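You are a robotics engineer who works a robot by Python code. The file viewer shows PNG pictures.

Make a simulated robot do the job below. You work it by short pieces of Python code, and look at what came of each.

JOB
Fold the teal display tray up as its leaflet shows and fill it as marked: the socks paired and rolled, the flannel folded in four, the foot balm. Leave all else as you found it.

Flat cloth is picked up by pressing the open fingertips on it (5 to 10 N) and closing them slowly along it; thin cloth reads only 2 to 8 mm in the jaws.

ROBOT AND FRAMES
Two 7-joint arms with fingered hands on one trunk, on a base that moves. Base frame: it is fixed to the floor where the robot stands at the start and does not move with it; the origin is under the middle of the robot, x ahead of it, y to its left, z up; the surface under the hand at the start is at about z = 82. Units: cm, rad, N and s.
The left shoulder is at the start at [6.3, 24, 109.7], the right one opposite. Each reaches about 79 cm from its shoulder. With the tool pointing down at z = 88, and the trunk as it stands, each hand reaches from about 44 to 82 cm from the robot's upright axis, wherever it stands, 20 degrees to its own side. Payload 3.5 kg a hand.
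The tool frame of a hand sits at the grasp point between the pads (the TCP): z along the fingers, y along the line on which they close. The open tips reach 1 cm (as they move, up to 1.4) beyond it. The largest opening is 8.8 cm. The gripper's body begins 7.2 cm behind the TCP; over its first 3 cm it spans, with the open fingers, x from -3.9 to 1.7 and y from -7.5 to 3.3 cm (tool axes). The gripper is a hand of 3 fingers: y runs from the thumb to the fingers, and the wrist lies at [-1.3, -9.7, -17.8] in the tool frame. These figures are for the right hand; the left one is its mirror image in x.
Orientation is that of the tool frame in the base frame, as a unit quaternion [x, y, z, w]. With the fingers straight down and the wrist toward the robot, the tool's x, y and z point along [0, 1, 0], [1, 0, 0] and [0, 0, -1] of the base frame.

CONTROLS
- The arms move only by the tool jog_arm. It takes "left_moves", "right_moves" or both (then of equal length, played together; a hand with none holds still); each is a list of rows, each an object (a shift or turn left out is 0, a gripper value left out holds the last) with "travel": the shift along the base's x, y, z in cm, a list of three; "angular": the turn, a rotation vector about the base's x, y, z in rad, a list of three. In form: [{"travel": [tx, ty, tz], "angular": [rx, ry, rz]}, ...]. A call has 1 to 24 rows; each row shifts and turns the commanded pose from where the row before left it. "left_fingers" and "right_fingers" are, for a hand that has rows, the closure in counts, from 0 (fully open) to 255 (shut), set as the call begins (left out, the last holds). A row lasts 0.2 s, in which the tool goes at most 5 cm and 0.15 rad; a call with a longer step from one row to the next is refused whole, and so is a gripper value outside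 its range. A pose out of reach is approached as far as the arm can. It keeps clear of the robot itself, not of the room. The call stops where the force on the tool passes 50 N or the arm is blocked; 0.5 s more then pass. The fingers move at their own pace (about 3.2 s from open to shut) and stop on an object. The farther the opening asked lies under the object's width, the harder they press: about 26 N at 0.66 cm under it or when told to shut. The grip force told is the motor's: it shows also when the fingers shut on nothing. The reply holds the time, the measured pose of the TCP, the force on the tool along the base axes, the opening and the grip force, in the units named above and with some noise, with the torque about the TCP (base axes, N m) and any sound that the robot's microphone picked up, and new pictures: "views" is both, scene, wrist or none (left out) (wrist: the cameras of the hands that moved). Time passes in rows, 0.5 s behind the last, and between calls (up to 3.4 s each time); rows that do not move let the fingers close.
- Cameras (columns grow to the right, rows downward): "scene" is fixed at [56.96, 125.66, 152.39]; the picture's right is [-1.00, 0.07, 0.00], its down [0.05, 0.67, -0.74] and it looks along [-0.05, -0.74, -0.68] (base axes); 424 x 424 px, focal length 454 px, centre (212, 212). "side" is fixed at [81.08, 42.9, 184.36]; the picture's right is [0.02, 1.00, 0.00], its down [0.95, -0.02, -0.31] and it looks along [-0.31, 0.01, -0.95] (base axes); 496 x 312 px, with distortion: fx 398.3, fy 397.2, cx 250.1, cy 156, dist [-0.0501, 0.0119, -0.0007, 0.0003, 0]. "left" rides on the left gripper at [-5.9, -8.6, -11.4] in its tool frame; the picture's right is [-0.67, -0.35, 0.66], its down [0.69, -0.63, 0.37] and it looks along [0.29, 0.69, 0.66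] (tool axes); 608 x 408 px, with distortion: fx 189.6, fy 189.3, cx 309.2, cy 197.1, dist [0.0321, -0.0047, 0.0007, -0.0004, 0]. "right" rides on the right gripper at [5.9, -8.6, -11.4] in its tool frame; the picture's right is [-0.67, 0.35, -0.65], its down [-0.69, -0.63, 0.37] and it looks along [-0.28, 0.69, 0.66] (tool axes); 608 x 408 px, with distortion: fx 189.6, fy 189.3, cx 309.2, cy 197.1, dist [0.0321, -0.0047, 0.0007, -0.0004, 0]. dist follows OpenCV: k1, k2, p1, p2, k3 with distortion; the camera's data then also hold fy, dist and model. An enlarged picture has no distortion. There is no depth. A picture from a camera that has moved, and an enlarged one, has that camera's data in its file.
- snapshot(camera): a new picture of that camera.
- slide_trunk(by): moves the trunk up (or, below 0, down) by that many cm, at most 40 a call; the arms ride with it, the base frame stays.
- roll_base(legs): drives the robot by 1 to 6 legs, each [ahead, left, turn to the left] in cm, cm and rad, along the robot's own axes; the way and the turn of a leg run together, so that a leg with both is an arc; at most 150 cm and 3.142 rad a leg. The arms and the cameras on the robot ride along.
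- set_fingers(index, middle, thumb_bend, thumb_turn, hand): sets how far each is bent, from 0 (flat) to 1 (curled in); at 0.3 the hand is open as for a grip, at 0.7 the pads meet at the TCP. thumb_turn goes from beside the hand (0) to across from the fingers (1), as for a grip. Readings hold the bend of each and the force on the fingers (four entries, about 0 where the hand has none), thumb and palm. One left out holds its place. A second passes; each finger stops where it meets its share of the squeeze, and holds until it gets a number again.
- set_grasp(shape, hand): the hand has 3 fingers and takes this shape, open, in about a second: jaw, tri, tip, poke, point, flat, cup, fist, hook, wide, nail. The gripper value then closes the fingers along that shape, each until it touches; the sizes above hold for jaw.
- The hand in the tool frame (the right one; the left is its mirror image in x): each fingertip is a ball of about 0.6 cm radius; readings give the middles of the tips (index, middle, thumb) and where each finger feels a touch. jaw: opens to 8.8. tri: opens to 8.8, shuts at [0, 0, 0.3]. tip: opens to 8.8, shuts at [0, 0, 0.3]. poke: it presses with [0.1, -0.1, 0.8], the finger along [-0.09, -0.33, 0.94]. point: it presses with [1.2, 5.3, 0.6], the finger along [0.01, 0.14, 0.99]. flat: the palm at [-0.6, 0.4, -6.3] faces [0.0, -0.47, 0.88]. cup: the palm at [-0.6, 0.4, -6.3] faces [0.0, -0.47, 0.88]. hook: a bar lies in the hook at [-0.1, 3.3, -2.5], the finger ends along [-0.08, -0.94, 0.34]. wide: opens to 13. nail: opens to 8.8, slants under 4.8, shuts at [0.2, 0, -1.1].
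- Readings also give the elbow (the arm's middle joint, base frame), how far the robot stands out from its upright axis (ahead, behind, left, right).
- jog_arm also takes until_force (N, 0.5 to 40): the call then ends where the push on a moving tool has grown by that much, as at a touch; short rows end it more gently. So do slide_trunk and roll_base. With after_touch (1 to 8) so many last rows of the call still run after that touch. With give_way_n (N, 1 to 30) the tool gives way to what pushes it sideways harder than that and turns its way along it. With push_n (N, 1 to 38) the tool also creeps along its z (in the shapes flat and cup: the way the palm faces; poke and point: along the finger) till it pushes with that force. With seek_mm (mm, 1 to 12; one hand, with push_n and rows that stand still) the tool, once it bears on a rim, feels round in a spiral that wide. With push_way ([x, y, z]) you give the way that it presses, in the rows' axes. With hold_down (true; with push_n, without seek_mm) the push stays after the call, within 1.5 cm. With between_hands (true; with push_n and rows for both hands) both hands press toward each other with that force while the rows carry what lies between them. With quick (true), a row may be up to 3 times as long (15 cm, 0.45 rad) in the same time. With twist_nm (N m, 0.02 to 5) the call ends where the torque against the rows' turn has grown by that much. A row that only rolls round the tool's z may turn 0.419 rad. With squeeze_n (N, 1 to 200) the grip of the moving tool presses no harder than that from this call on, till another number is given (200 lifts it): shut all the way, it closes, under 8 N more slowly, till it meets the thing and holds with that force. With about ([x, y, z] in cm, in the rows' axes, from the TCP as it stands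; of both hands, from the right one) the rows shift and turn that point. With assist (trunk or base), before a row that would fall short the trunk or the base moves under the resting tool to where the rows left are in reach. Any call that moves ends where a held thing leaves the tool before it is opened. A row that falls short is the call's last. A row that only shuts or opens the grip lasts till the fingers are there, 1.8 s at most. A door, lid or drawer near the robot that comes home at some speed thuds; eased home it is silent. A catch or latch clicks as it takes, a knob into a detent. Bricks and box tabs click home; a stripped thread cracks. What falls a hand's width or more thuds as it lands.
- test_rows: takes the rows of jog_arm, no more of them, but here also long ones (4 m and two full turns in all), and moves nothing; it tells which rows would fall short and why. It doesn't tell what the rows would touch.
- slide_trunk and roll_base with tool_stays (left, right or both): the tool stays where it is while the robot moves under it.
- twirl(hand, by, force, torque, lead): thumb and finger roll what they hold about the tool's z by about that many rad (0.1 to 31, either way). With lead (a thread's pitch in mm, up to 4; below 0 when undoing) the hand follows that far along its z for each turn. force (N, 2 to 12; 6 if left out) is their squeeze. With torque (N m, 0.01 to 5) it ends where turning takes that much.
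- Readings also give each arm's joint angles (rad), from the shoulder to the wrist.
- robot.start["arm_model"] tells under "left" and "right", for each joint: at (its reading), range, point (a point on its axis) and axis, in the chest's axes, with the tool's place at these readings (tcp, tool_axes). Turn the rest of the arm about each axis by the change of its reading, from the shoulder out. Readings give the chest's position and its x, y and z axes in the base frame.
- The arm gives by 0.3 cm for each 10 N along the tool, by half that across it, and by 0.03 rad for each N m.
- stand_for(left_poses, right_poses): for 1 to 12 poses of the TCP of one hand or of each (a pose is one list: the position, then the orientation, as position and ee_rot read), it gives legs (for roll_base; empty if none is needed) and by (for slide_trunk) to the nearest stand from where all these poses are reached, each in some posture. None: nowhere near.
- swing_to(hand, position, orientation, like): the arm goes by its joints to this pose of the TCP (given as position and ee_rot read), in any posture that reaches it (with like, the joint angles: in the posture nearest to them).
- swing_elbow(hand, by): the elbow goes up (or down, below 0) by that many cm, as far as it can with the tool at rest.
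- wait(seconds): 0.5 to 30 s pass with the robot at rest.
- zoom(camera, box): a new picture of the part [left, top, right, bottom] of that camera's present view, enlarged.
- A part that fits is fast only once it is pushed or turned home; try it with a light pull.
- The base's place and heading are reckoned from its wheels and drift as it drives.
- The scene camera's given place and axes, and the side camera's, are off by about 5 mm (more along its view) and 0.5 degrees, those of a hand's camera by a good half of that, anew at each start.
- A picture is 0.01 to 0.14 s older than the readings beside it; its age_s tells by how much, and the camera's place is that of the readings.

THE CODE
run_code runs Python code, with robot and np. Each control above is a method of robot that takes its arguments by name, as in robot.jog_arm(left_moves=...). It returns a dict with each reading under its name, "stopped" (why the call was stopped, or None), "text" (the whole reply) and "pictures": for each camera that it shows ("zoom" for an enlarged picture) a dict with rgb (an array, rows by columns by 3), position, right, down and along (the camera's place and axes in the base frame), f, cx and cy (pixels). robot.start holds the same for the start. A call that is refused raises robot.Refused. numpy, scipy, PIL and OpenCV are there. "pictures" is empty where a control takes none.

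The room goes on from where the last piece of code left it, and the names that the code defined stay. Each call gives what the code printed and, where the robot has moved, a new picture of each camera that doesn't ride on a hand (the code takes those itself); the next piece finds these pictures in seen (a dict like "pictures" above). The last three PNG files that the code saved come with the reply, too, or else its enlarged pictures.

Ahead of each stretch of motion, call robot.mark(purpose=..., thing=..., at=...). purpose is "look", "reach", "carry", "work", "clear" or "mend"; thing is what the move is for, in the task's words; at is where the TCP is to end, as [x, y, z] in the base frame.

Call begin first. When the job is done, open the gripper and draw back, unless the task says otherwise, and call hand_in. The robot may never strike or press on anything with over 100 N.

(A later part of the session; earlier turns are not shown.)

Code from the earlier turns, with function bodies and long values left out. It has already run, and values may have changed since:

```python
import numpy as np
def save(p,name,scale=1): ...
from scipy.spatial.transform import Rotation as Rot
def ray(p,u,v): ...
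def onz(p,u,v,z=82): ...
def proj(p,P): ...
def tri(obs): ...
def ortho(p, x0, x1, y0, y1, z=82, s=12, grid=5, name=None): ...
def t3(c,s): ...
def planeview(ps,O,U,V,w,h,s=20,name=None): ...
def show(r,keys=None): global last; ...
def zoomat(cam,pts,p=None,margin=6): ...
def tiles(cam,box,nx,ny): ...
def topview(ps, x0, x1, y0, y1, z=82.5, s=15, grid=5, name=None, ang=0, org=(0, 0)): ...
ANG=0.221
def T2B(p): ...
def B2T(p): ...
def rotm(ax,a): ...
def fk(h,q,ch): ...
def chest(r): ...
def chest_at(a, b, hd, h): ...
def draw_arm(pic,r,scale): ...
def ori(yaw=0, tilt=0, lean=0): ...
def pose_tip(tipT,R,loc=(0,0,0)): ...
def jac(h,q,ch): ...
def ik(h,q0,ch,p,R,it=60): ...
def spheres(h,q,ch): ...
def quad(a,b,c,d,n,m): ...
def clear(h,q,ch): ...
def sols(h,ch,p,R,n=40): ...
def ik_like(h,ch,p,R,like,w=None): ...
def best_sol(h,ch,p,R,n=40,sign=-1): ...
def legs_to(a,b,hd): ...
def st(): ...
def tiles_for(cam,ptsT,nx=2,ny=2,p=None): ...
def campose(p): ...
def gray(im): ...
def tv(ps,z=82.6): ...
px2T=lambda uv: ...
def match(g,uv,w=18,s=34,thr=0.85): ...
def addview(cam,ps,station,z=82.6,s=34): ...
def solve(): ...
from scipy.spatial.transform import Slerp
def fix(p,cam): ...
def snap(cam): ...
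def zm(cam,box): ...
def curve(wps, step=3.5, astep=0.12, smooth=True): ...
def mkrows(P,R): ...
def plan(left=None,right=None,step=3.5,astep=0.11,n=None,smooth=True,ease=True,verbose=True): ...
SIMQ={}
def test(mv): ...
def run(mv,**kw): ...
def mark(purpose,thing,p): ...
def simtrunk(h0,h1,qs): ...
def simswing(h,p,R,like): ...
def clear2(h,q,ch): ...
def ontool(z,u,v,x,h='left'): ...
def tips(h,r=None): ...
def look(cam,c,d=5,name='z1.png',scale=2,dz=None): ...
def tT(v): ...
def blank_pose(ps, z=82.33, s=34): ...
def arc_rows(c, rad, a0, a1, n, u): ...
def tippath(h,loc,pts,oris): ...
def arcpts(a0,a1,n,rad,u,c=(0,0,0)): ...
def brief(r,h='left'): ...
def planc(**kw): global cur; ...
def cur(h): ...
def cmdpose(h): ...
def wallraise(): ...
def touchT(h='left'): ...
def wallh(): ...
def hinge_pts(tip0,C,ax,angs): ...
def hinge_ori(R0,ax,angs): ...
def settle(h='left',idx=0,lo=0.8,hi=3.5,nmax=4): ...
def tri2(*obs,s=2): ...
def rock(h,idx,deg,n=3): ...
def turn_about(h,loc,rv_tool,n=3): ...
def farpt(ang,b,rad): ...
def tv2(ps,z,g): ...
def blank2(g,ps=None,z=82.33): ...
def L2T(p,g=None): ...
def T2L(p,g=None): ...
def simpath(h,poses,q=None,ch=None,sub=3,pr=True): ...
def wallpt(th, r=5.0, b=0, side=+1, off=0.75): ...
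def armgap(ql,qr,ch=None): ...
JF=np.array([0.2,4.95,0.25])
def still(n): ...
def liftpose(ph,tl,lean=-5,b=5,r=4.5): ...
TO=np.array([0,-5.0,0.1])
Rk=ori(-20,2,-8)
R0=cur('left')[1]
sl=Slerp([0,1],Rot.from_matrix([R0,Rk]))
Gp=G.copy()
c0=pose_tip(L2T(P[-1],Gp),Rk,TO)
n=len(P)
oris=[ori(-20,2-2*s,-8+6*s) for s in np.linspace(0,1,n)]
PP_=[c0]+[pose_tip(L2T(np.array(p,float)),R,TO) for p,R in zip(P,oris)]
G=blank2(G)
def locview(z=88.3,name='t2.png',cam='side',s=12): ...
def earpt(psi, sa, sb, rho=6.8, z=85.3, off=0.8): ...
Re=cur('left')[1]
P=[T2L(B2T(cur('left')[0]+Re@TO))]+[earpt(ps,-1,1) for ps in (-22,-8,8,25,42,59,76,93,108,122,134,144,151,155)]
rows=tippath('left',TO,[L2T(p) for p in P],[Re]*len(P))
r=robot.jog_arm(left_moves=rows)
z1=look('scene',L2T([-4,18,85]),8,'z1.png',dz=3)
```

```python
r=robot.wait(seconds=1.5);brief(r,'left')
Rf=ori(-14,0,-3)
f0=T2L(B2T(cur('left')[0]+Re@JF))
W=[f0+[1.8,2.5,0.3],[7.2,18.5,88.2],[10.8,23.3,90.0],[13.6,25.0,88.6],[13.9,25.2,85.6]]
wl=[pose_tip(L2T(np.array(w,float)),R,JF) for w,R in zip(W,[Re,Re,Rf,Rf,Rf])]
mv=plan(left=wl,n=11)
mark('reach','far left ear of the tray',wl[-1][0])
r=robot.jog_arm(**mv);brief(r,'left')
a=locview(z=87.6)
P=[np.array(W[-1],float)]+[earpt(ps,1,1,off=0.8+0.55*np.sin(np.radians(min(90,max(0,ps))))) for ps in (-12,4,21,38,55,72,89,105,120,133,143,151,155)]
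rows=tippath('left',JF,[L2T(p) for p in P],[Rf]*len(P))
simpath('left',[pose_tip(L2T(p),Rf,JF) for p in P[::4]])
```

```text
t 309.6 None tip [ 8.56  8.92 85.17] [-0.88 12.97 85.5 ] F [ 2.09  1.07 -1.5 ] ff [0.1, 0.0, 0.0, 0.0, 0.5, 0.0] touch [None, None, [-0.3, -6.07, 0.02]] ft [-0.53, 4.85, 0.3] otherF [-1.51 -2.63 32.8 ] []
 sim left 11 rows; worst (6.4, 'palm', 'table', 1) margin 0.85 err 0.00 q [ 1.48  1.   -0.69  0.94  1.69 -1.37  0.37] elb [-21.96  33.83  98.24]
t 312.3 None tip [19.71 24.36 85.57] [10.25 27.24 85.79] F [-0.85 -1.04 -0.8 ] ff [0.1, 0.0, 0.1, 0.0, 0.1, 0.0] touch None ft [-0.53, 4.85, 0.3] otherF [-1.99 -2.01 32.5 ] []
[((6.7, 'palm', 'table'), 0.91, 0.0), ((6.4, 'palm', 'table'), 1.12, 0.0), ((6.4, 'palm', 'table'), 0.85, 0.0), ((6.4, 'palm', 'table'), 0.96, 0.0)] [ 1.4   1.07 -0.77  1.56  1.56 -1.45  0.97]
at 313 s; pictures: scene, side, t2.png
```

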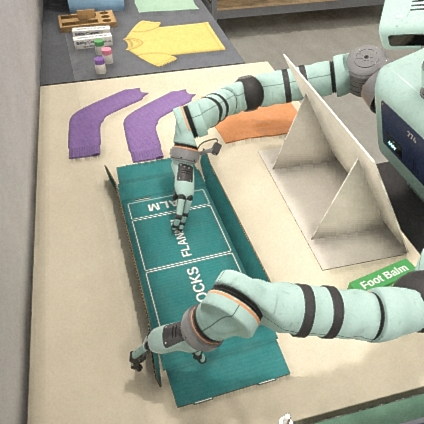

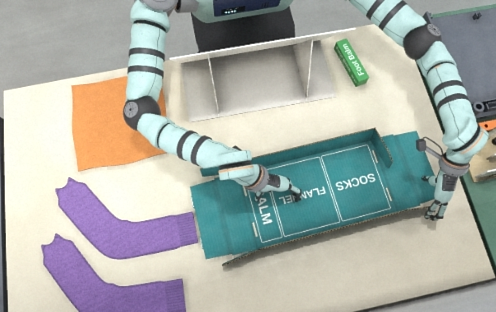

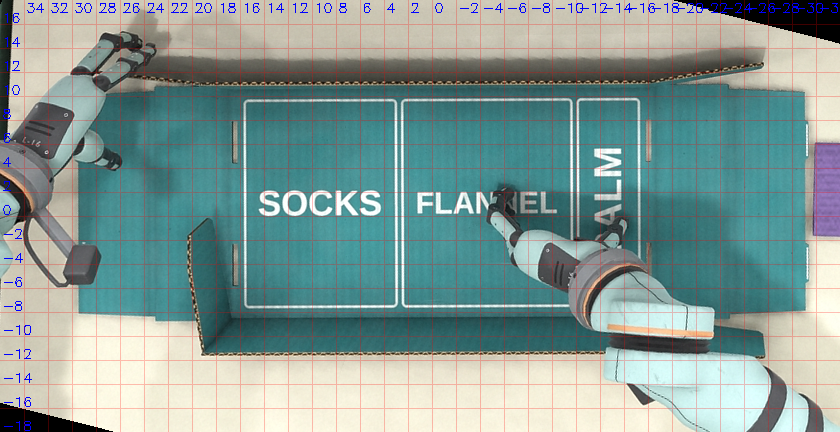

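```python
P=[np.array(W[-1],float)]+[earpt(ps,1,1,off=0.8+0.55*np.sin(np.radians(min(90,max(0,ps))))) for ps in (-12,4,21,38,55,72,89,105,120,134,146,155,160)]
rows=tippath('left',JF,[L2T(p) for p in P],[Rf]*len(P))
mark('work','far left ear of the tray',pose_tip(L2T(P[-1]),Rf,JF)[0])
r=robot.jog_arm(left_moves=rows);brief(r,'left')
print(T2L(tips('left')),P[-1])
z1=look('scene',L2T([4,18,85]),9,'z1.png',dz=3)
```

```text
t 316.1 None tip [13.   12.   85.46] [ 3.57 14.95 85.51] F [-1.57  1.68 -0.7 ] ff [0.0, 0.5, 0.1, 0.0, 0.2, 0.1] touch [None, [0.76, 6.11, -0.88], None] ft [-0.61, 4.83, 0.13] otherF [-2.13 -1.26 33.  ] []
[[ 6.73 12.19 85.46]
 [ 7.22 13.61 85.15]
 [-2.66 15.25 85.51]] [ 7.06 12.97 85.3 ]
at 316 s; pictures: scene, side, z1.png
```

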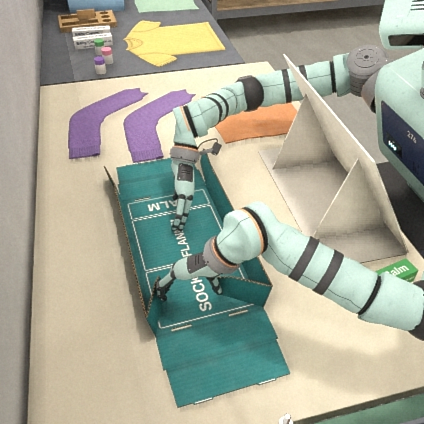

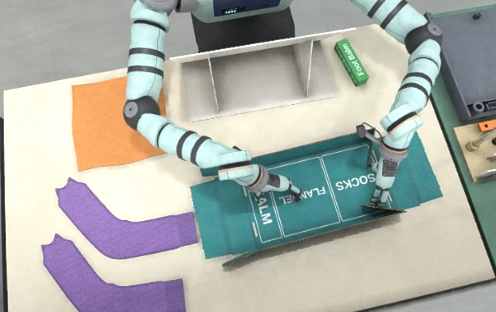

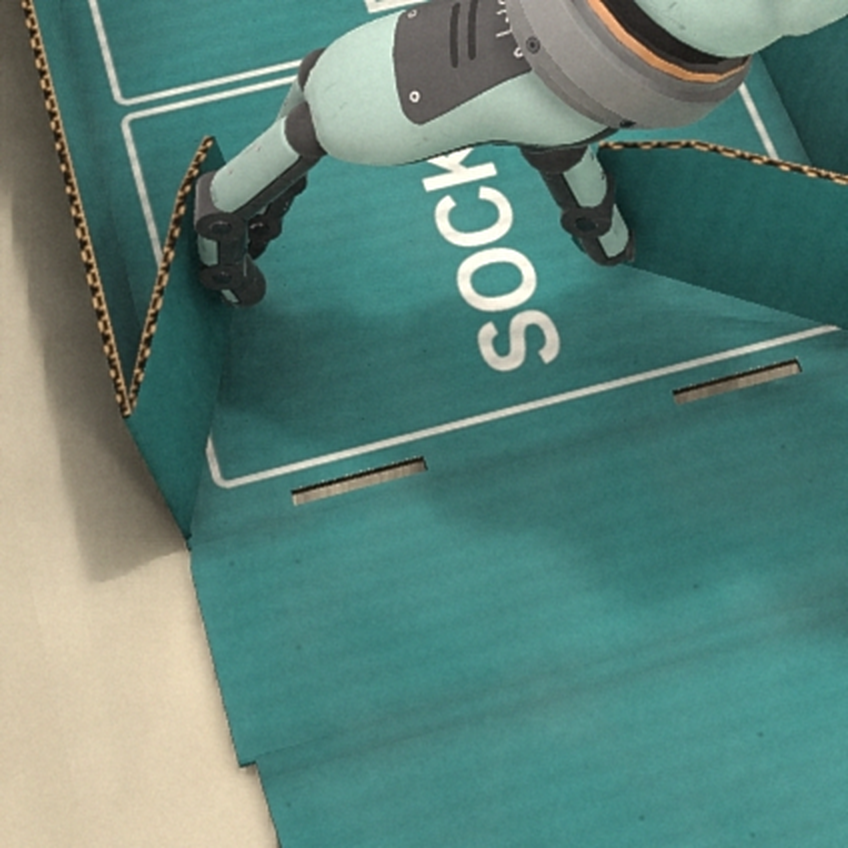

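```python
TOr=np.array([0,-5.0,0.1]);JFr=np.array([-0.2,4.95,0.25])
Rp=ori(G[2],-3,-10)
pl,Rl,_=cur('left');tl=T2L(B2T(pl));print(tl)
wl=[pose_tip(L2T(tl+[-0.8,0.3,2.0]),Rl),pose_tip(L2T(tl+[-3,-2,4.8]),Rl),pose_tip(L2T([-9.3,5.5,90.2]),Rp),pose_tip(L2T([-10.35,4.5,86.7]),Rp)]
Rn=ori(22,0,4)
pr_,Rr_=cur('right')[:2]
wr=[(pr_+np.array([0,0,3]),Rr_),pose_tip(L2T([-7,-20,90.2]),ori(55,0,-8),TOr),pose_tip(L2T([-13.8,-24,89.6]),Rn,TOr),pose_tip(L2T([-14.2,-24.2,85.4]),Rn,TOr)]
mv=planc(left=wl,right=wr,n=16)
ql,qr=SIMQ['left'],SIMQ['right'];print(armgap(ql,qr))
for ps in (45,90,130,160):
    qr=simpath('right',[pose_tip(L2T(earpt(ps,-1,-1)),Rn,TOr)],qr);print(armgap(ql,qr))
Rf=ori(16,0,3)
for ps in (-20,45,90,130,160):
    qr=simpath('right',[pose_tip(L2T(earpt(ps,1,-1,off=1.2)),Rf,JFr)],qr);print(armgap(ql,qr))
```

```text
[ 2.21 14.   85.58]
 sim left 16 rows; worst (4.8, 'fore', 'stand', 13) margin 0.47 err 0.02 q [ 1.53  1.07 -0.94  2.04  1.59 -1.75  1.93] elb [-22.51  34.87  99.73]
 sim right 16 rows; worst (1.2, 'upper', 'stand', 1) margin 0.58 err 0.01 q [ 1.43  1.19 -0.89  1.94  1.6  -1.37  1.09] elb [-28.43 -51.55  99.28]
(17.4, 'cam', 'cam')
[((5.8, 'upper', 'stand'), 0.96, 0.0)] [ 1.52  0.99 -0.91  1.55  1.61 -1.36  0.87]
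(17.7, 'cam', 'cam')
[((3.3, 'upper', 'stand'), 1.12, 0.0)] [ 1.59  0.83 -0.94  1.39  1.57 -1.37  0.88]
(14.6, 'cam', 'cam')
[((2.0, 'upper', 'stand'), 1.1, 0.0)] [ 1.63  0.75 -0.98  1.41  1.53 -1.39  1.  ]
(10.3, 'cam', 'cam')
[((2.0, 'upper', 'stand'), 0.98, 0.02)] [ 1.64  0.75 -1.01  1.53  1.5  -1.44  1.14]
(6.9, 'cam', 'cam')
[((1.4, 'upper', 'stand'), 0.81, 0.01)] [ 1.67  0.72 -0.89  0.84  1.61 -1.29  0.5 ]
(24.9, 'cam', 'cam')
[((5.4, 'upper', 'stand'), 1.11, 0.0)] [ 1.54  0.96 -0.91  1.4   1.59 -1.36  0.85]
(20.8, 'cam', 'cam')
[((5.1, 'upper', 'stand'), 0.96, 0.0)] [ 1.56  0.95 -0.95  1.56  1.54 -1.41  1.05]
(15.6, 'cam', 'cam')
[((3.2, 'upper', 'stand'), 1.03, 0.0)] [ 1.62  0.83 -0.99  1.48  1.5  -1.44  1.12]
(11.9, 'cam', 'cam')
[((1.2, 'upper', 'stand'), 1.11, 0.0)] [ 1.67  0.71 -1.    1.31  1.48 -1.41  1.06]
(11.5, 'cam', 'cam')
at 316 s; pictures: none, as the robot has not moved
```

```python
mark('reach','near right ear of the tray',wr[-1][0])
r=robot.jog_arm(**mv,left_fingers=175);brief(r,'right');brief(r,'left');st()
G=blank2(G)
print(T2L(tips('left')),T2L(tips('right')))
a=locview(z=87.6)
```

```text
t 320.9 None tip [  1.38 -20.63  84.58] [ -7.49 -24.73  84.56] F [ 0.48  1.22 -0.9 ] ff [0.0, 0.0, 0.1, 0.0, 0.0, 0.0] touch None ft [0.48, 4.79, 0.28] otherF [ 1.32 -1.42 -1.6 ] []
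t 320.9 None tip [-1.92  3.64 86.36] [-6.01  4.07 86.44] F [ 1.32 -1.42 -1.6 ] ff [0.0, 0.1, 0.0, 0.0, 0.0, 0.0] touch None ft [-0.49, 2.04, 0.25] otherF [ 0.48  1.22 -0.9 ] []
 robot T [-60.92  -5.28] -0.036 trunk [-10.0, 35.5]
  left T [-3.96  4.15 86.63] q [ 1.54  1.08 -0.94  2.06  1.59 -1.75  1.94] elbT [-22.41  35.27  99.8 ] (5.5, 'fore', 'stand')
  right T [ -2.87 -22.9   84.76] q [ 1.4   1.2  -0.87  1.97  1.58 -1.34  1.1 ] elbT [-28.67 -51.88  98.7 ] (5.6, 'palm', 'table')
blank [ 6.63 -0.58 -0.03] 46 0.03
[[ -8.56   4.21  86.36]
 [ -8.6    5.5   85.98]
 [-12.65   4.64  86.44]] [[ -5.24 -20.06  84.58]
 [ -4.5  -21.23  84.31]
 [-14.1  -24.16  84.56]]
at 321 s; pictures: scene, side, t2.png
```

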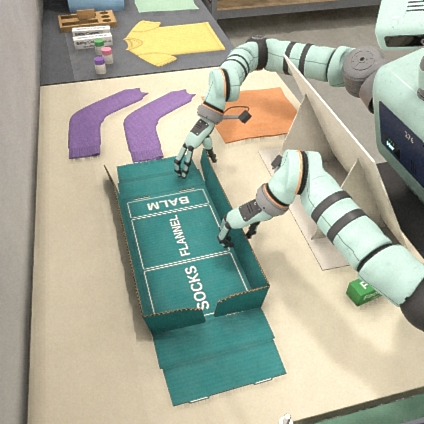

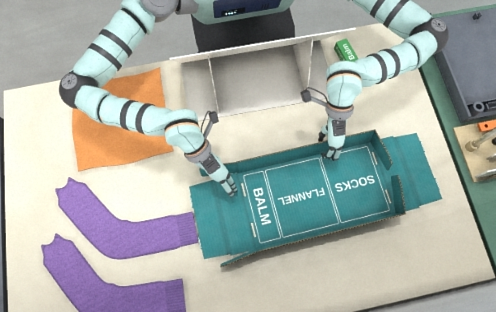

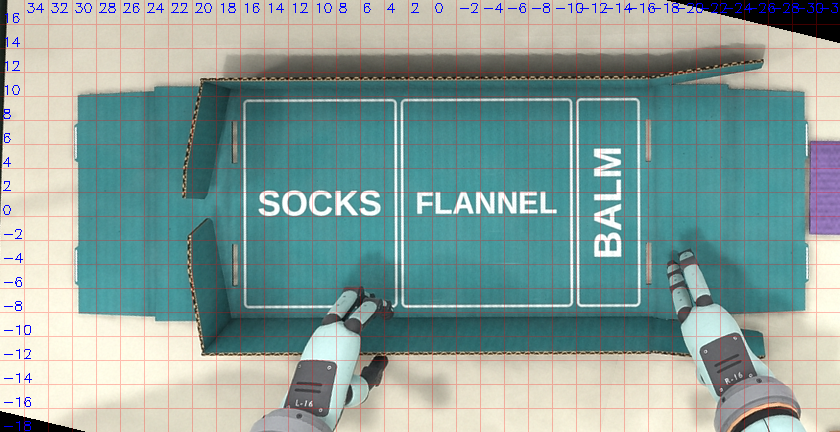

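```python
mark('reach','near long wall of the tray',cur('left')[0])
r=robot.jog_arm(left_moves=still(1),left_fingers=255,squeeze_n=15);brief(r,'left')
P=[T2L(B2T(cur('right')[0]+cur('right')[1]@TOr))]+[earpt(ps,-1,-1) for ps in (-18,-6,9,26,43,60,77,94,110,125,138,149,157,162)]
rows=tippath('right',TOr,[L2T(p) for p in P],[Rn]*len(P))
rl=[{'travel':[0,0,-0.18]},{'travel':[0,0,-0.17]}]+still(len(rows)-2)
mark('work','near right ear of the tray',pose_tip(L2T(P[-1]),Rn,TOr)[0])
r=robot.jog_arm(right_moves=rows,left_moves=rl);brief(r,'right');brief(r,'left')
G=blank2(G)
print(T2L(tips('right')),P[-1])
z1=look('scene',L2T([-4,-16,85]),9,'z1.png',dz=3)
```

```text
t 323.0 None tip [-3.62  3.72 86.5 ] [-4.68  4.13 86.5 ] F [ 1.42 -1.45 -1.3 ] ff [6.1, 7.7, 0.0, 0.1, 13.3, 0.0] touch [[-0.43, 0.04, 0.23], [1.07, 0.14, 0.52], [0.01, -0.43, 0.14]] ft [-0.39, 0.32, 0.2] otherF [ 0.48  1.22 -0.8 ] []
t 326.9 None tip [ 7.99 -8.14 85.38] [ -0.5  -12.05  85.43] F [ 1.22 -1.4  -2.3 ] ff [0.1, 0.0, 0.1, 0.0, 0.5, 0.1] touch [None, None, [0.41, -5.16, 0.14]] ft [0.48, 4.79, 0.28] otherF [ 0.42 -2.25  5.9 ] []
t 326.9 None tip [-3.67  3.65 86.41] [-4.69  4.17 86.38] F [ 0.42 -2.25  5.9 ] ff [6.3, 9.0, 0.0, 0.0, 14.7, 0.0] touch [[-0.47, 0.0, 0.28], [0.88, 0.06, 0.43], [-0.15, -0.48, 0.1]] ft [-0.5, 0.28, 0.2] otherF [ 1.22 -1.4  -2.3 ] []
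blank [ 6.7  -0.55  0.02] 39 0.03
[[  1.29  -7.58  85.38]
 [  2.03  -8.76  85.11]
 [ -7.2  -11.49  85.43]] [ -7.49 -11.78  85.3 ]
at 329 s; pictures: scene, side, z1.png
```

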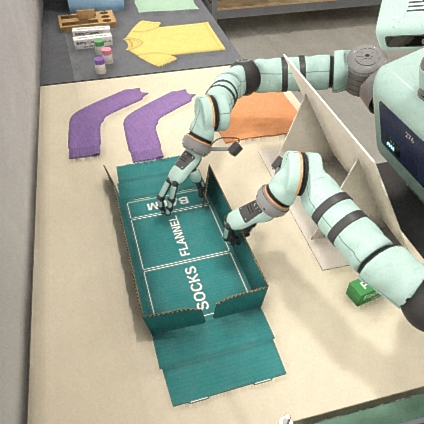

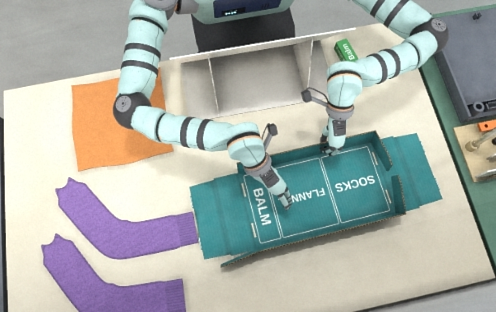

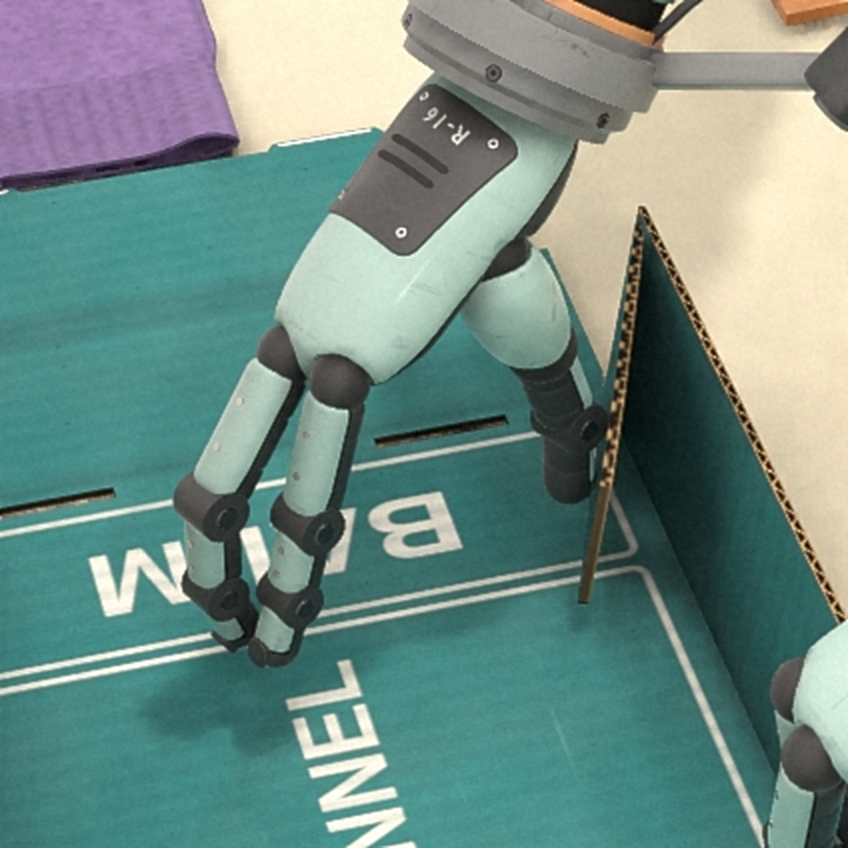

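```python
Rf=ori(16,3,0)
f0=T2L(B2T(cur('right')[0]+Rn@JFr))
W=[f0+[1.8,-2.7,0.3],[6.8,-17.3,88.2],[10.8,-22.6,90.1],[13.7,-24.2,88.8],[14.0,-24.4,85.7]]
wr=[pose_tip(L2T(np.array(w,float)),R,JFr) for w,R in zip(W,[Rn,Rn,Rf,Rf,Rf])]
mv=plan(right=wr,n=11)
P=[np.array(W[-1],float)]+[earpt(ps,1,-1,off=0.8+0.55*np.sin(np.radians(min(90,max(0,ps))))) for ps in (-13,3,20,37,54,71,88,105,121,136,149,158,164)]
rows=tippath('right',JFr,[L2T(p) for p in P],[Rf]*len(P))
simpath('right',[pose_tip(L2T(p),Rf,JFr) for p in P[1::3]],SIMQ['right'])
r=robot.wait(seconds=1.0)
mark('reach','far right ear of the tray',wr[-1][0])
r=robot.jog_arm(**mv);brief(r,'right')
if not r['stopped'] and sum(r['right_finger forces'])<1.0:
    mark('work','far right ear of the tray',pose_tip(L2T(P[-1]),Rf,JFr)[0])
    r=robot.jog_arm(right_moves=rows);brief(r,'right');brief(r,'left')
G=blank2(G)
z1=look('scene',L2T([2,-16,85]),9,'z1.png',dz=3)
```

```text
sim right 11 rows; worst (2.2, 'upper', 'stand', 1) margin 0.96 err 0.00 q [ 1.63  0.78 -0.89  1.    1.52 -1.26  0.57] elb [-20.57 -40.91  98.59]
[((3.0, 'upper', 'stand'), 1.05, 0.01), ((5.6, 'upper', 'stand'), 1.07, 0.0), ((5.4, 'upper', 'stand'), 0.88, 0.0), ((3.0, 'upper', 'stand'), 0.98, 0.0), ((1.3, 'upper', 'stand'), 1.12, 0.0)] [ 1.65  0.72 -1.    1.37  1.38 -1.41  1.1 ]
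t 334.6 None tip [ 20.41 -24.4   85.63] [ 11.15 -27.56  85.3 ] F [ 0.5  -0.52 -1.5 ] ff [0.1, 0.1, 0.0, 0.1, 0.1, 0.0] touch None ft [0.48, 4.79, 0.28] otherF [ 0.18 -0.55  5.  ] []
t 338.3 None tip [ 13.99 -11.84  85.28] [  4.63 -15.08  84.88] F [-1.21  0.07 -2.5 ] ff [0.0, 0.6, 0.1, 0.1, 0.1, 0.0] touch [None, [-0.89, 6.17, -0.89], None] ft [0.52, 4.91, 0.22] otherF [-0.6  -0.38  5.3 ] []
t 338.3 None tip [-3.65  3.66 86.43] [-4.69  4.17 86.35] F [-0.6  -0.38  5.3 ] ff [5.6, 8.8, 0.0, 0.0, 14.1, 0.0] touch [[-0.53, -0.04, 0.29], [1.07, 0.11, 0.51], [-0.03, -0.25, 0.11]] ft [-0.5, 0.3, 0.14] otherF [-1.21  0.07 -2.5 ] []
blank [ 6.67 -0.52 -0.01] 33 0.03
at 338 s; pictures: scene, side, z1.png
```

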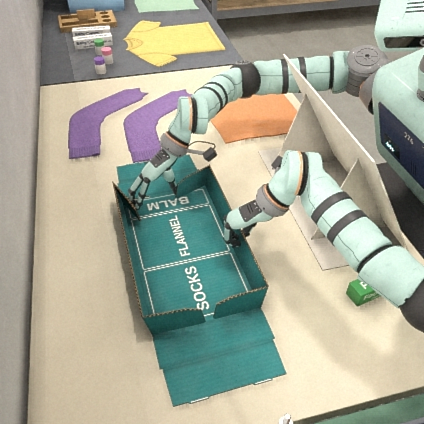

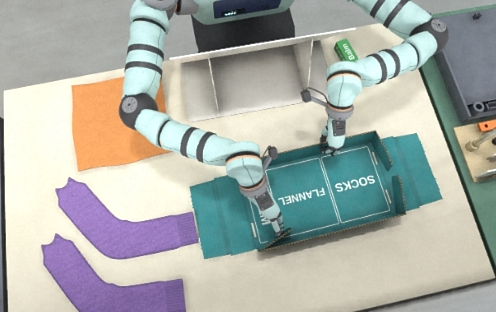

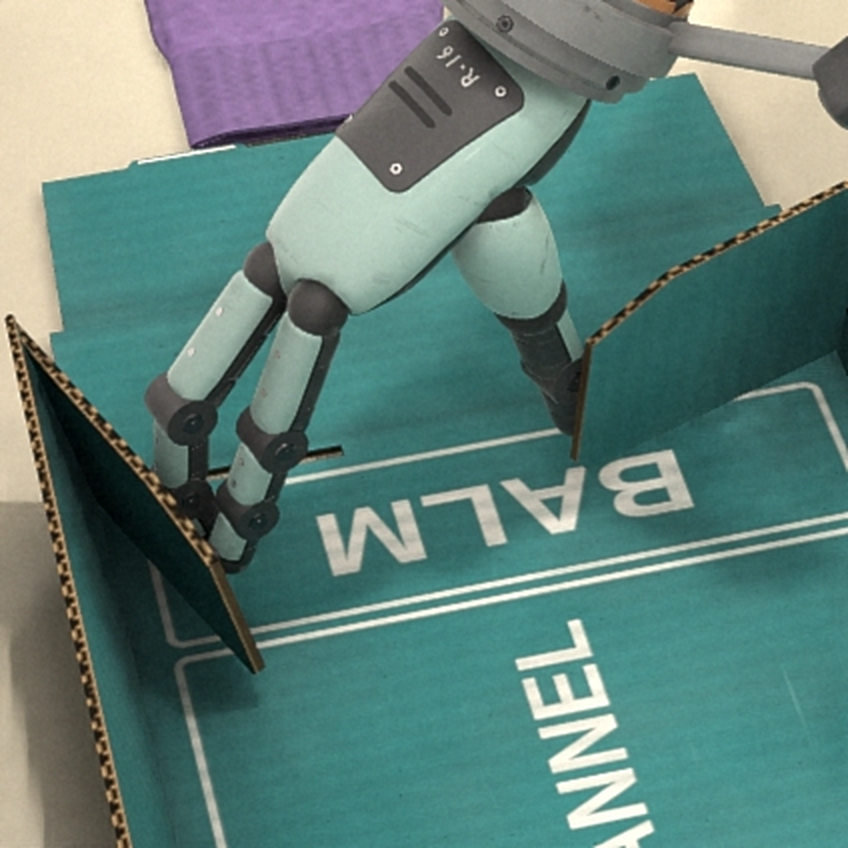

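```python
RM2=np.array([-0.89,8.38,-1.08]);RJ=np.array([-0.9,5.0,0.3])
def endpt(u,z,a=-5.0,sb=-1):   # u inward from the end crease, z over the hinge
    return np.array([a,(-18.1+u) if sb<0 else (19.0-u),82.2+z])
def flappt(th,r=11.8,off=0.75,**k):
    t=np.radians(th);return endpt(-r*np.cos(t)+off*np.sin(t)*-1,r*np.sin(t)-off*np.cos(t),**k)
def innerpt(ph,rho=4.7,off=0.75,**k):
    t=np.radians(ph);return endpt(0.4+rho*np.sin(t)-off*np.cos(t),6.7+rho*np.cos(t)+off*np.sin(t),**k)
for o in [(85,-5,-5),(78,-5,0)]:
    R=ori(*o);print(o)
    q=simpath('right',[pose_tip(L2T([-3,-25,92]),ori(50,0,0),RM2),pose_tip(L2T([-5.5,-33.5,88]),R,RM2),pose_tip(L2T([-5.5,-33,83.1]),R,RM2)]+[pose_tip(L2T(flappt(th)),R,RM2) for th in (15,45,65)])
    R=ori(88,0,-6)
    q=simpath('right',[pose_tip(L2T(flappt(90)),R,RJ)]+[pose_tip(L2T(innerpt(ph)),R,RJ) for ph in (45,90,130)]+[pose_tip(L2T(endpt(0.4,2.8)),R)],q);print(armgap(cur('left')[2],q))
print([flappt(t).round(1) for t in (10,45,90)],[innerpt(t).round(1) for t in (0,45,90,135,180)])
z1=look('side',L2T([0,-27,82.3]),7,'z1.png',dz=0.2)
pz=tiles('side',[185,170,260,265],1,2)
a=topview(pz,-13,13,-35,-15,z=82.33,s=36,grid=1,ang=ANG+np.radians(G[2]),org=T2B([G[0],G[1],0])[:2],name='t2.png')
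```

```text
(85, -5, -5)
[((9.2, 'upper', 'stand'), 0.71, 0.0), ((8.3, 'palm', 'table'), 0.33, 0.01), ((3.4, 'palm', 'table'), 0.42, 0.0), ((4.8, 'palm', 'table'), 0.45, 0.01), ((7.7, 'upper', 'stand'), 0.38, 0.0), ((7.3, 'upper', 'stand'), 0.37, 0.02)] [ 1.55  1.14 -0.72  1.31  2.49 -1.91 -0.37]
[((5.8, 'upper', 'stand'), 0.41, 0.0), ((4.7, 'upper', 'stand'), 0.5, 0.0), ((4.2, 'upper', 'stand'), 0.58, 0.02), ((4.4, 'upper', 'stand'), 0.63, 0.01), ((3.7, 'upper', 'stand'), 0.67, 0.01)] [ 1.49  0.84 -0.75  1.35  2.19 -1.62 -0.38]
(17.3, 'palm', 'palm')
(78, -5, 0)
[((9.2, 'upper', 'stand'), 0.71, 0.0), ((8.4, 'palm', 'table'), 0.32, 0.01), ((3.5, 'palm', 'table'), 0.41, 0.0), ((4.9, 'palm', 'table'), 0.43, 0.01), ((8.0, 'upper', 'stand'), 0.37, 0.0), ((7.6, 'upper', 'stand'), 0.36, 0.02)] [ 1.55  1.17 -0.75  1.35  2.5  -1.88 -0.22]
[((5.8, 'upper', 'stand'), 0.42, 0.0), ((4.7, 'upper', 'stand'), 0.5, 0.0), ((4.2, 'upper', 'stand'), 0.59, 0.02), ((4.3, 'upper', 'stand'), 0.64, 0.01), ((3.6, 'upper', 'stand'), 0.68, 0.01)] [ 1.49  0.84 -0.74  1.35  2.19 -1.62 -0.38]
(17.3, 'palm', 'palm')
[array([ -5. , -29.9,  83.5]), array([ -5., -27.,  90.]), array([ -5. , -18.8,  94. ])] [array([ -5. , -18.5,  93.6]), array([ -5. , -14.9,  92.8]), array([ -5. , -13. ,  89.6]), array([ -5. , -13.8,  86.1]), array([ -5. , -17. ,  84.2])]
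at 338 s; pictures: z1.png, t2.png
```

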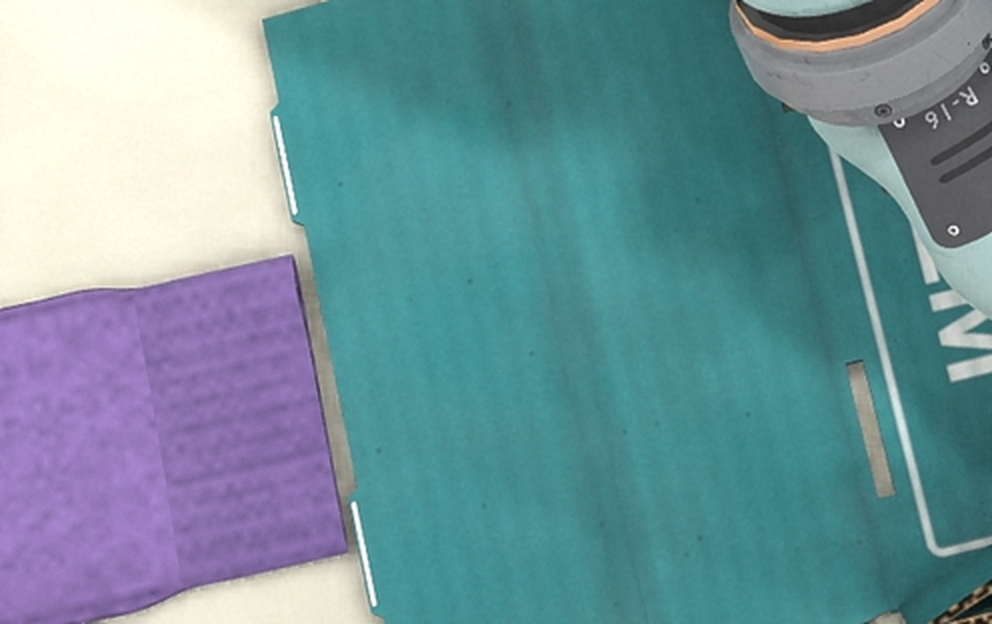

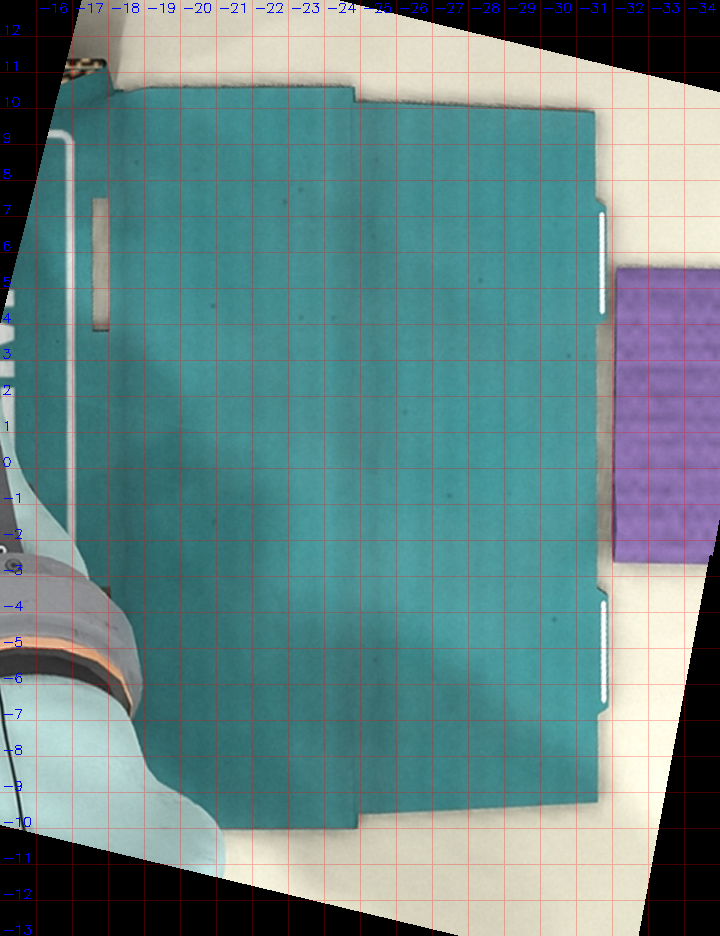

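```python
def endpt(u,z,a=-5.5,sb=-1): return np.array([a,(-18.45+u) if sb<0 else (19.2-u),82.2+z])
def innerpt(ph,rho=4.7,off=0.75,**k):
    t=np.radians(ph);return endpt(0.4+rho*np.sin(t)-off*np.cos(t),6.5+rho*np.cos(t)+off*np.sin(t),**k)
Rs=ori(83,-6,-4)
p,R,_=cur('right')
wr=[(p+tT([-1.2,-1.5,2.5]),R),(p+tT([-2.5,-7,5.5]),ori(30,0,0)),pose_tip(L2T([-5.8,-33.6,87.5]),Rs,RM2)]
mv=plan(right=wr,n=13)
mark('reach','right end flap of the tray',pose_tip(L2T([-5.8,-33.2,83.05]),Rs,RM2)[0])
r=robot.jog_arm(**mv);brief(r,'right')
r=robot.set_fingers(index=0.05,middle=0.05,hand='right');brief(r,'right')
wr=[pose_tip(L2T([-5.8,-33.2,83.15]),Rs,RM2)]
mv=plan(right=wr,n=7)
mv['left_moves']=[{'travel':list(tT([0.04,0,z]))} for z in (0.4,0.5,0.6,0.7,0.7,0.6,0.4)]
r=robot.jog_arm(**mv);brief(r,'right');brief(r,'left')
print(T2L(tips('right')),last['right_fingertips'])
z1=look('scene',L2T([-4,-28,85]),8,'z1.png',dz=3)
z2=look('side',L2T([-4,-28,85]),8,'z2.png',dz=3)
```

```text
sim right 13 rows; worst (1.9, 'upper', 'stand', 1) margin 0.36 err 0.00 q [ 1.36  1.23 -0.61  1.21  2.5  -1.96 -0.56] elb [-29.4  -52.94  98.78]
t 342.0 None tip [ -0.93 -37.43  86.41] [ -1.63 -47.25  87.55] F [-0.44  0.3  -2.4 ] ff [0.1, 0.0, 0.0, 0.0, 0.0, 0.0] touch None ft [0.52, 4.91, 0.22] otherF [-0.13  1.26  5.7 ] []
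t 343.3 None tip [ -0.96 -35.62  87.17] [ -1.6  -47.31  87.54] F [-0.68  1.08 -2.3 ] ff [0.1, 0.0, 0.0, 0.1, 0.1, 0.0] touch None ft [0.77, 6.67, -0.76] otherF [ 0.43 -1.74  6.2 ] []
 sim right 7 rows; worst (3.6, 'palm', 'table', 7) margin 0.38 err 0.01 q [ 1.25  1.19 -0.57  1.24  2.41 -1.88 -0.62] elb [-29.77 -53.    96.2 ]
t 345.2 None tip [ -1.04 -34.16  83.51] [ -1.56 -46.93  83.29] F [-0.85 -0.12 -1.7 ] ff [0.1, 0.0, 0.0, 0.0, 0.0, 0.0] touch None ft [0.88, 7.66, -1.44] otherF [ 0.57 -0.64 -2.3 ] []
t 345.2 None tip [-3.19  3.61 89.9 ] [-4.33  4.02 90.08] F [ 0.57 -0.64 -2.3 ] ff [5.9, 8.1, 0.0, 0.0, 14.1, 0.0] touch [[-0.49, 0.11, 0.28], [0.69, 0.09, 0.38], [0.0, -0.17, 0.26]] ft [-0.48, 0.48, 0.32] otherF [-0.85 -0.12 -1.7 ] []
[[ -7.7  -33.65  83.51]
 [ -5.85 -33.18  83.2 ]
 [ -8.22 -46.41  83.29]] [[0.88, 7.66, -1.44], [-0.89, 8.37, -1.08], [-0.01, -4.99, 0.14]]
at 345 s; pictures: scene, side, z1.png, z2.png
```

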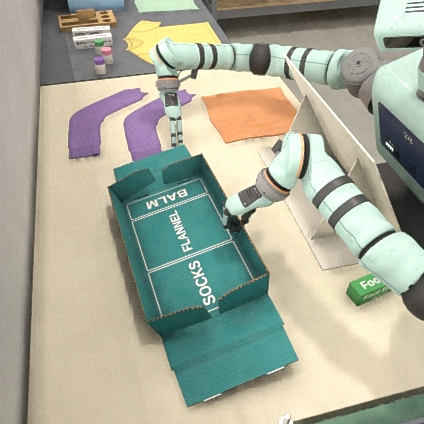

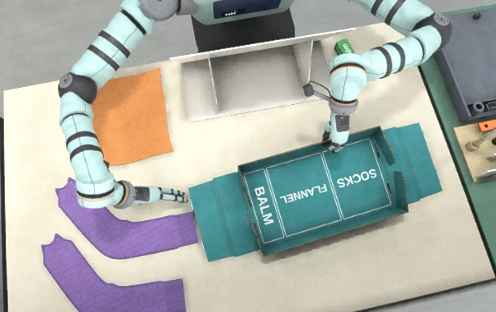

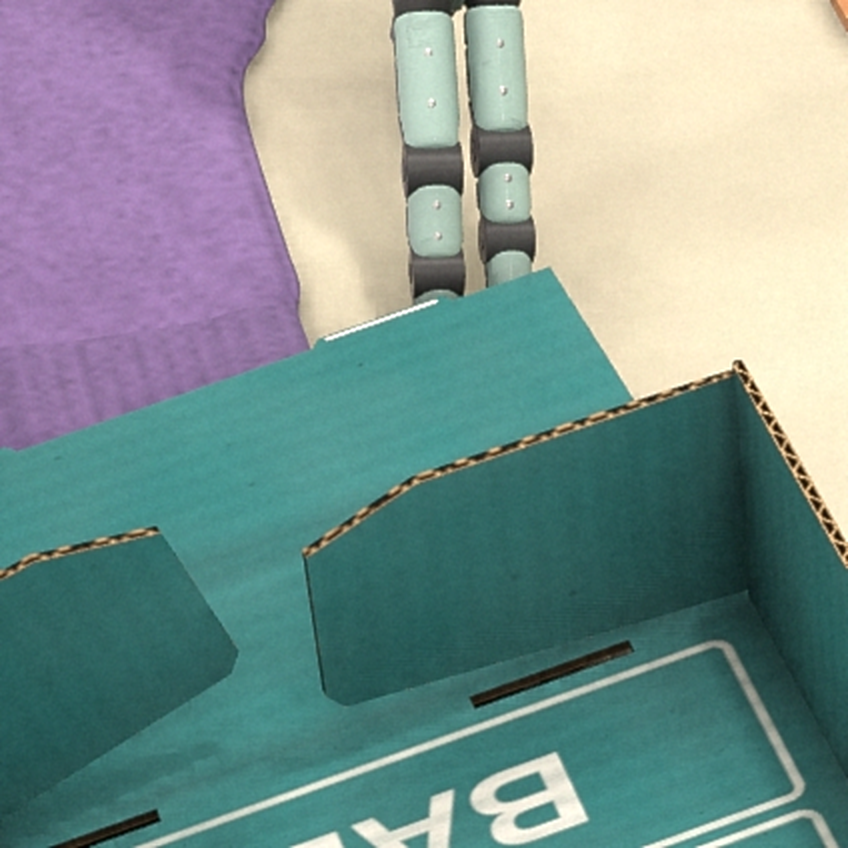

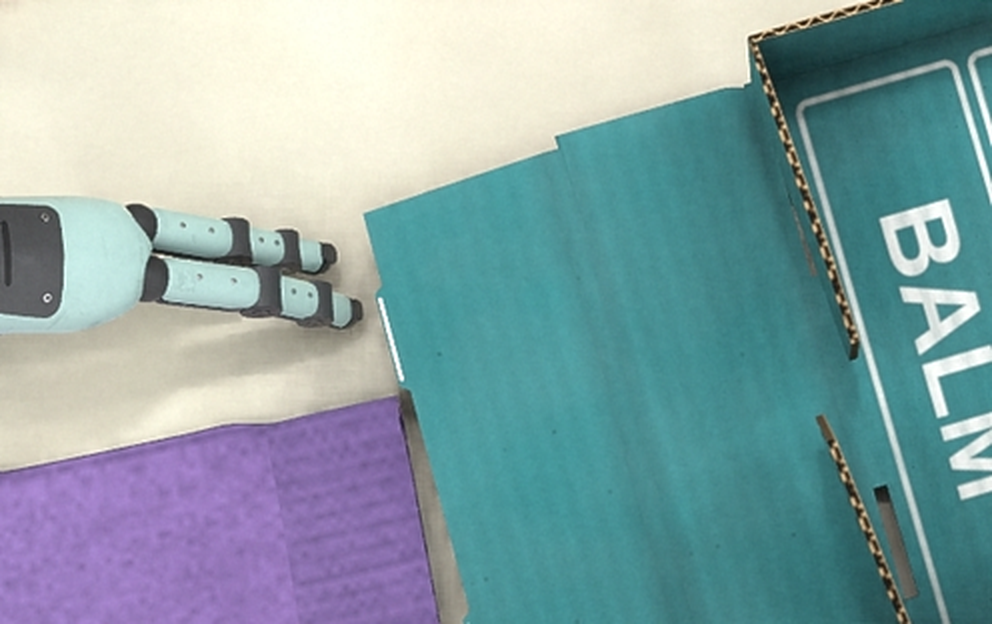

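```python
for a_,b_ in [((550,268),(365,213)),((437,300),(380,297)),((323,339),(401,380)),((738,361),(750,37)),((305,552),(853,350))]:
    t=tri2((z1,*a_),(z2,*b_));print(t, T2L(t[0]) if isinstance(t,tuple) else T2L(t))
```

```text
(array([ -1.39, -32.09,  85.73]), [0.01, 0.01]) [ -8.06 -31.58  85.73]
(array([  1.34, -32.19,  85.27]), [0.01, 0.01]) [ -5.32 -31.67  85.27]
(array([  4.1 , -32.1 ,  84.77]), [0.02, 0.02]) [ -2.56 -31.58  84.77]
(array([ -2.41, -18.79,  92.  ]), [0.01, 0.01]) [ -9.08 -18.27  92.  ]
(array([  7.31, -17.87,  89.66]), [0.14, 0.14]) [  0.64 -17.36  89.66]
at 345 s; pictures: none, as the robot has not moved
```

```python
P=[np.array([-5.8,-33.2,83.15]),np.array([-5.8,-31.6,83.2]),np.array([-5.7,-30.3,83.5]),np.array([-5.6,-29.9,84.3])]+[flappt(th,r=11.5) for th in (19,24,29,35,42,49,56,62,66)]
rows=tippath('right',RM2,[L2T(p) for p in P],[Rs]*len(P))
rl=still(2)+[{'travel':list(tT([-0.04,0,-z]))} for z in (0.4,0.7,0.8,0.8,0.6,0.45,0.3)]+still(len(rows)-9)
mark('work','right end wall of the tray',pose_tip(L2T(P[-1]),Rs,RM2)[0])
r=robot.jog_arm(right_moves=rows,left_moves=rl);brief(r,'right');brief(r,'left')
Gp=G.copy();G=blank2(G)
print(T2L(tips('right')),[T2L(p) for i,p in touchT('right')])
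z1=look('scene',L2T([-2,-22,88]),9,'z1.png',dz=5)
z2=look('side',L2T([-2,-22,88]),10,'z2.png',dz=5)
```

```text
t 348.1 None tip [ -0.82 -24.94  92.9 ] [ -1.31 -37.56  92.56] F [-0.1  -1.82 -2.  ] ff [1.3, 0.1, 0.0, 0.0, 0.1, 0.1] touch [[0.94, 8.0, -1.96], None, None] ft [0.87, 7.5, -1.54] otherF [ 0.11 -0.43  8.6 ] []
t 348.1 None tip [-3.59  3.5  86.25] [-4.76  3.94 86.34] F [ 0.11 -0.43  8.6 ] ff [6.8, 9.7, 0.0, 0.0, 15.3, 0.0] touch [[-0.54, 0.03, 0.29], [0.81, -0.05, 0.44], [0.0, -0.28, 0.11]] ft [-0.47, 0.44, 0.33] otherF [-0.1  -1.82 -2.  ] []
blank [6.83 0.12 4.43] 46 0.02
[[ -9.56 -24.39  92.9 ]
 [ -7.49 -24.36  92.15]
 [-11.03 -36.93  92.56]] [array([ -9.55, -23.84,  93.26])]
at 348 s; pictures: scene, side, z1.png, z2.png
```

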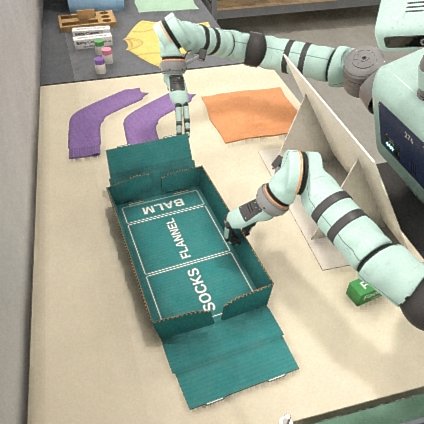

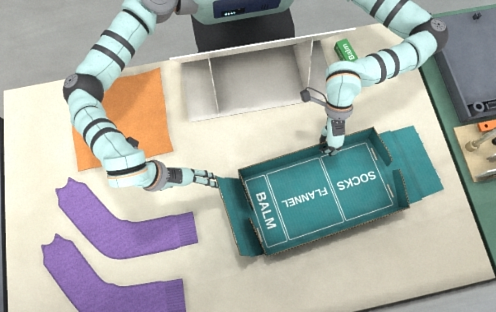

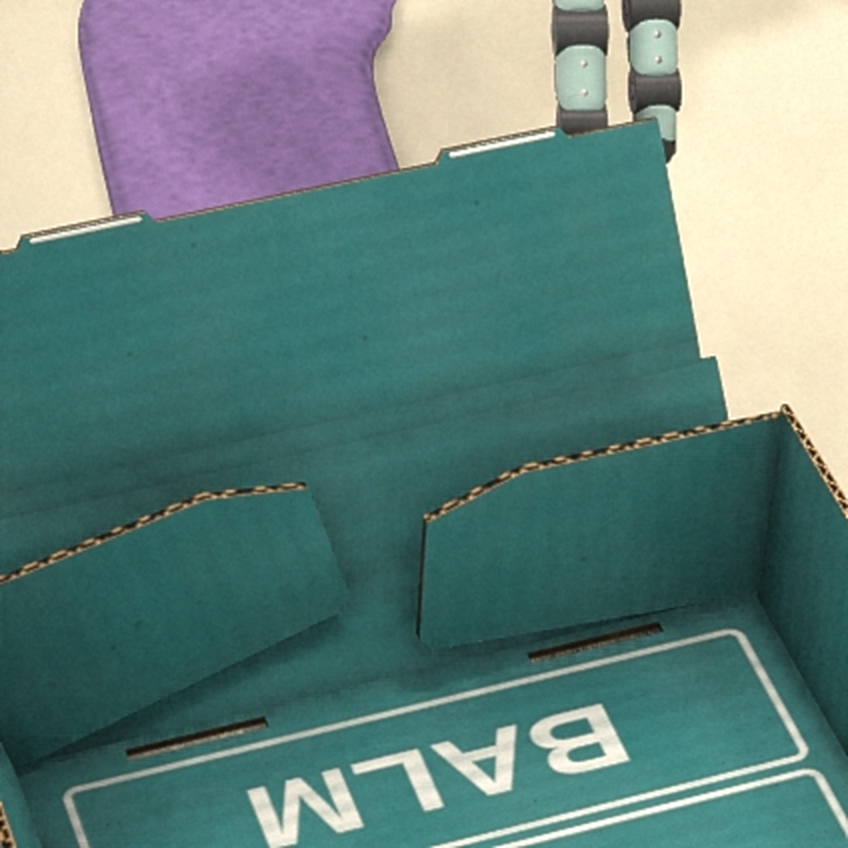

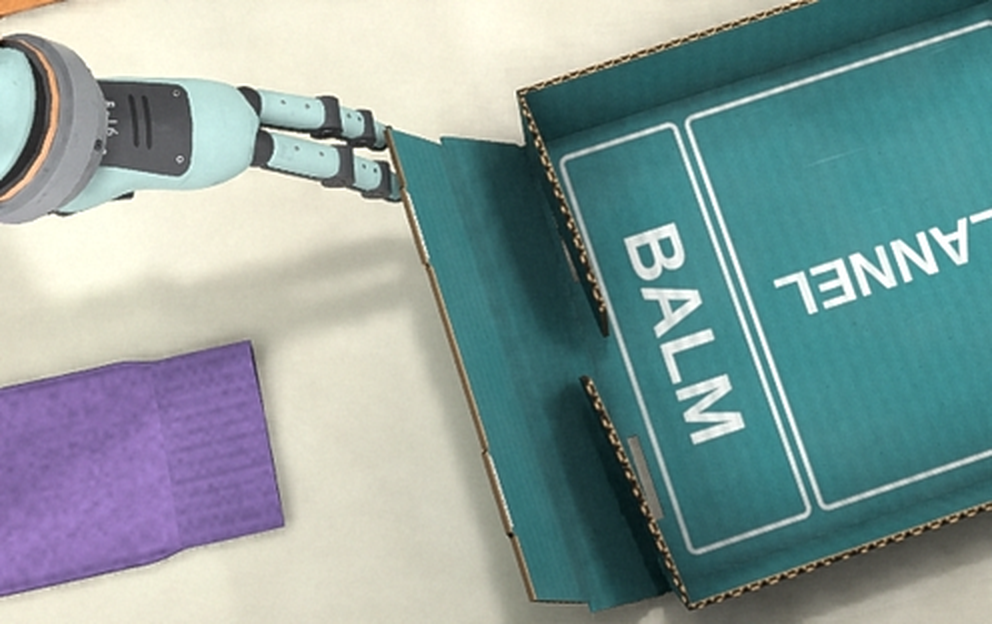

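```python
t0=T2L(tips('right'))[1];R0=cur('right')[1];R1=ori(G[2]+87,-2,-5)
P=[t0,flappt(64,r=11.5,a=-6.2),flappt(66,r=11.5,a=-4.8),flappt(70,r=11.4,a=-3.5),flappt(75,r=11.3,a=-2.7),flappt(80,r=11.2,a=-2.4,off=0.9),flappt(85,r=11.1,a=-2.4,off=1.0),flappt(90,r=11.0,a=-2.4,off=1.1)]+[innerpt(ph,4.5,1.1,a=-2.4) for ph in (12,24,35)]
n=len(P);sl=Slerp([0,1],Rot.from_matrix([R0,R1]))
fr=lambda i:min(1,max(0,(i-0.5)/6.5))
PP_=[pose_tip(L2T(p),sl(min(1,i/8)).as_matrix(),RM2+(RJ-RM2)*fr(i)) for i,p in enumerate(P)]
simpath('right',PP_[2::4])
rows=mkrows(np.array([p for p,_ in PP_]),np.array([R for _,R in PP_]))
mark('work','right end wall of the tray',PP_[-1][0])
r=robot.jog_arm(right_moves=rows,right_fingers=0);brief(r,'right');brief(r,'left')
Gp=G.copy();G=blank2(G)
print(T2L(tips('right')),[T2L(p) for i,p in touchT('right')])
z1=look('scene',L2T([0,-18,88]),10,'z1.png',dz=5)
z2=look('side',L2T([0,-18,88]),11,'z2.png',dz=5)
```

```text
[((6.1, 'upper', 'stand'), 0.41, 0.0), ((3.4, 'upper', 'stand'), 0.43, 0.0), ((2.3, 'upper', 'stand'), 0.47, 0.0)] [ 1.73  0.78 -0.72  0.98  2.4  -1.97 -0.4 ]
t 350.6 None tip [  4.31 -16.53  93.33] [  4.9  -25.97  93.88] F [ 0.24 -3.95 -1.1 ] ff [0.4, 3.3, 0.0, 0.0, 0.0, 0.0] touch [None, [-0.6, 5.37, 0.35], None] ft [0.38, 4.48, 0.28] otherF [-0.41 -0.01  7.7 ] []
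t 350.6 None tip [-3.59  3.52 86.23] [-4.76  3.97 86.32] F [-0.41 -0.01  7.7 ] ff [7.0, 9.0, 0.0, 0.0, 15.2, 0.1] touch [[-0.44, 0.18, 0.38], [0.81, -0.01, 0.36], [-0.03, -0.26, 0.11]] ft [-0.47, 0.44, 0.33] otherF [ 0.24 -3.95 -1.1 ] []
blank [6.84 0.19 4.51] 33 0.03
[[ -3.83 -16.47  93.33]
 [ -2.47 -16.21  93.22]
 [ -3.99 -25.94  93.88]] [array([ -2.8 , -15.64,  93.31])]
at 351 s; pictures: scene, side, z1.png, z2.png
```

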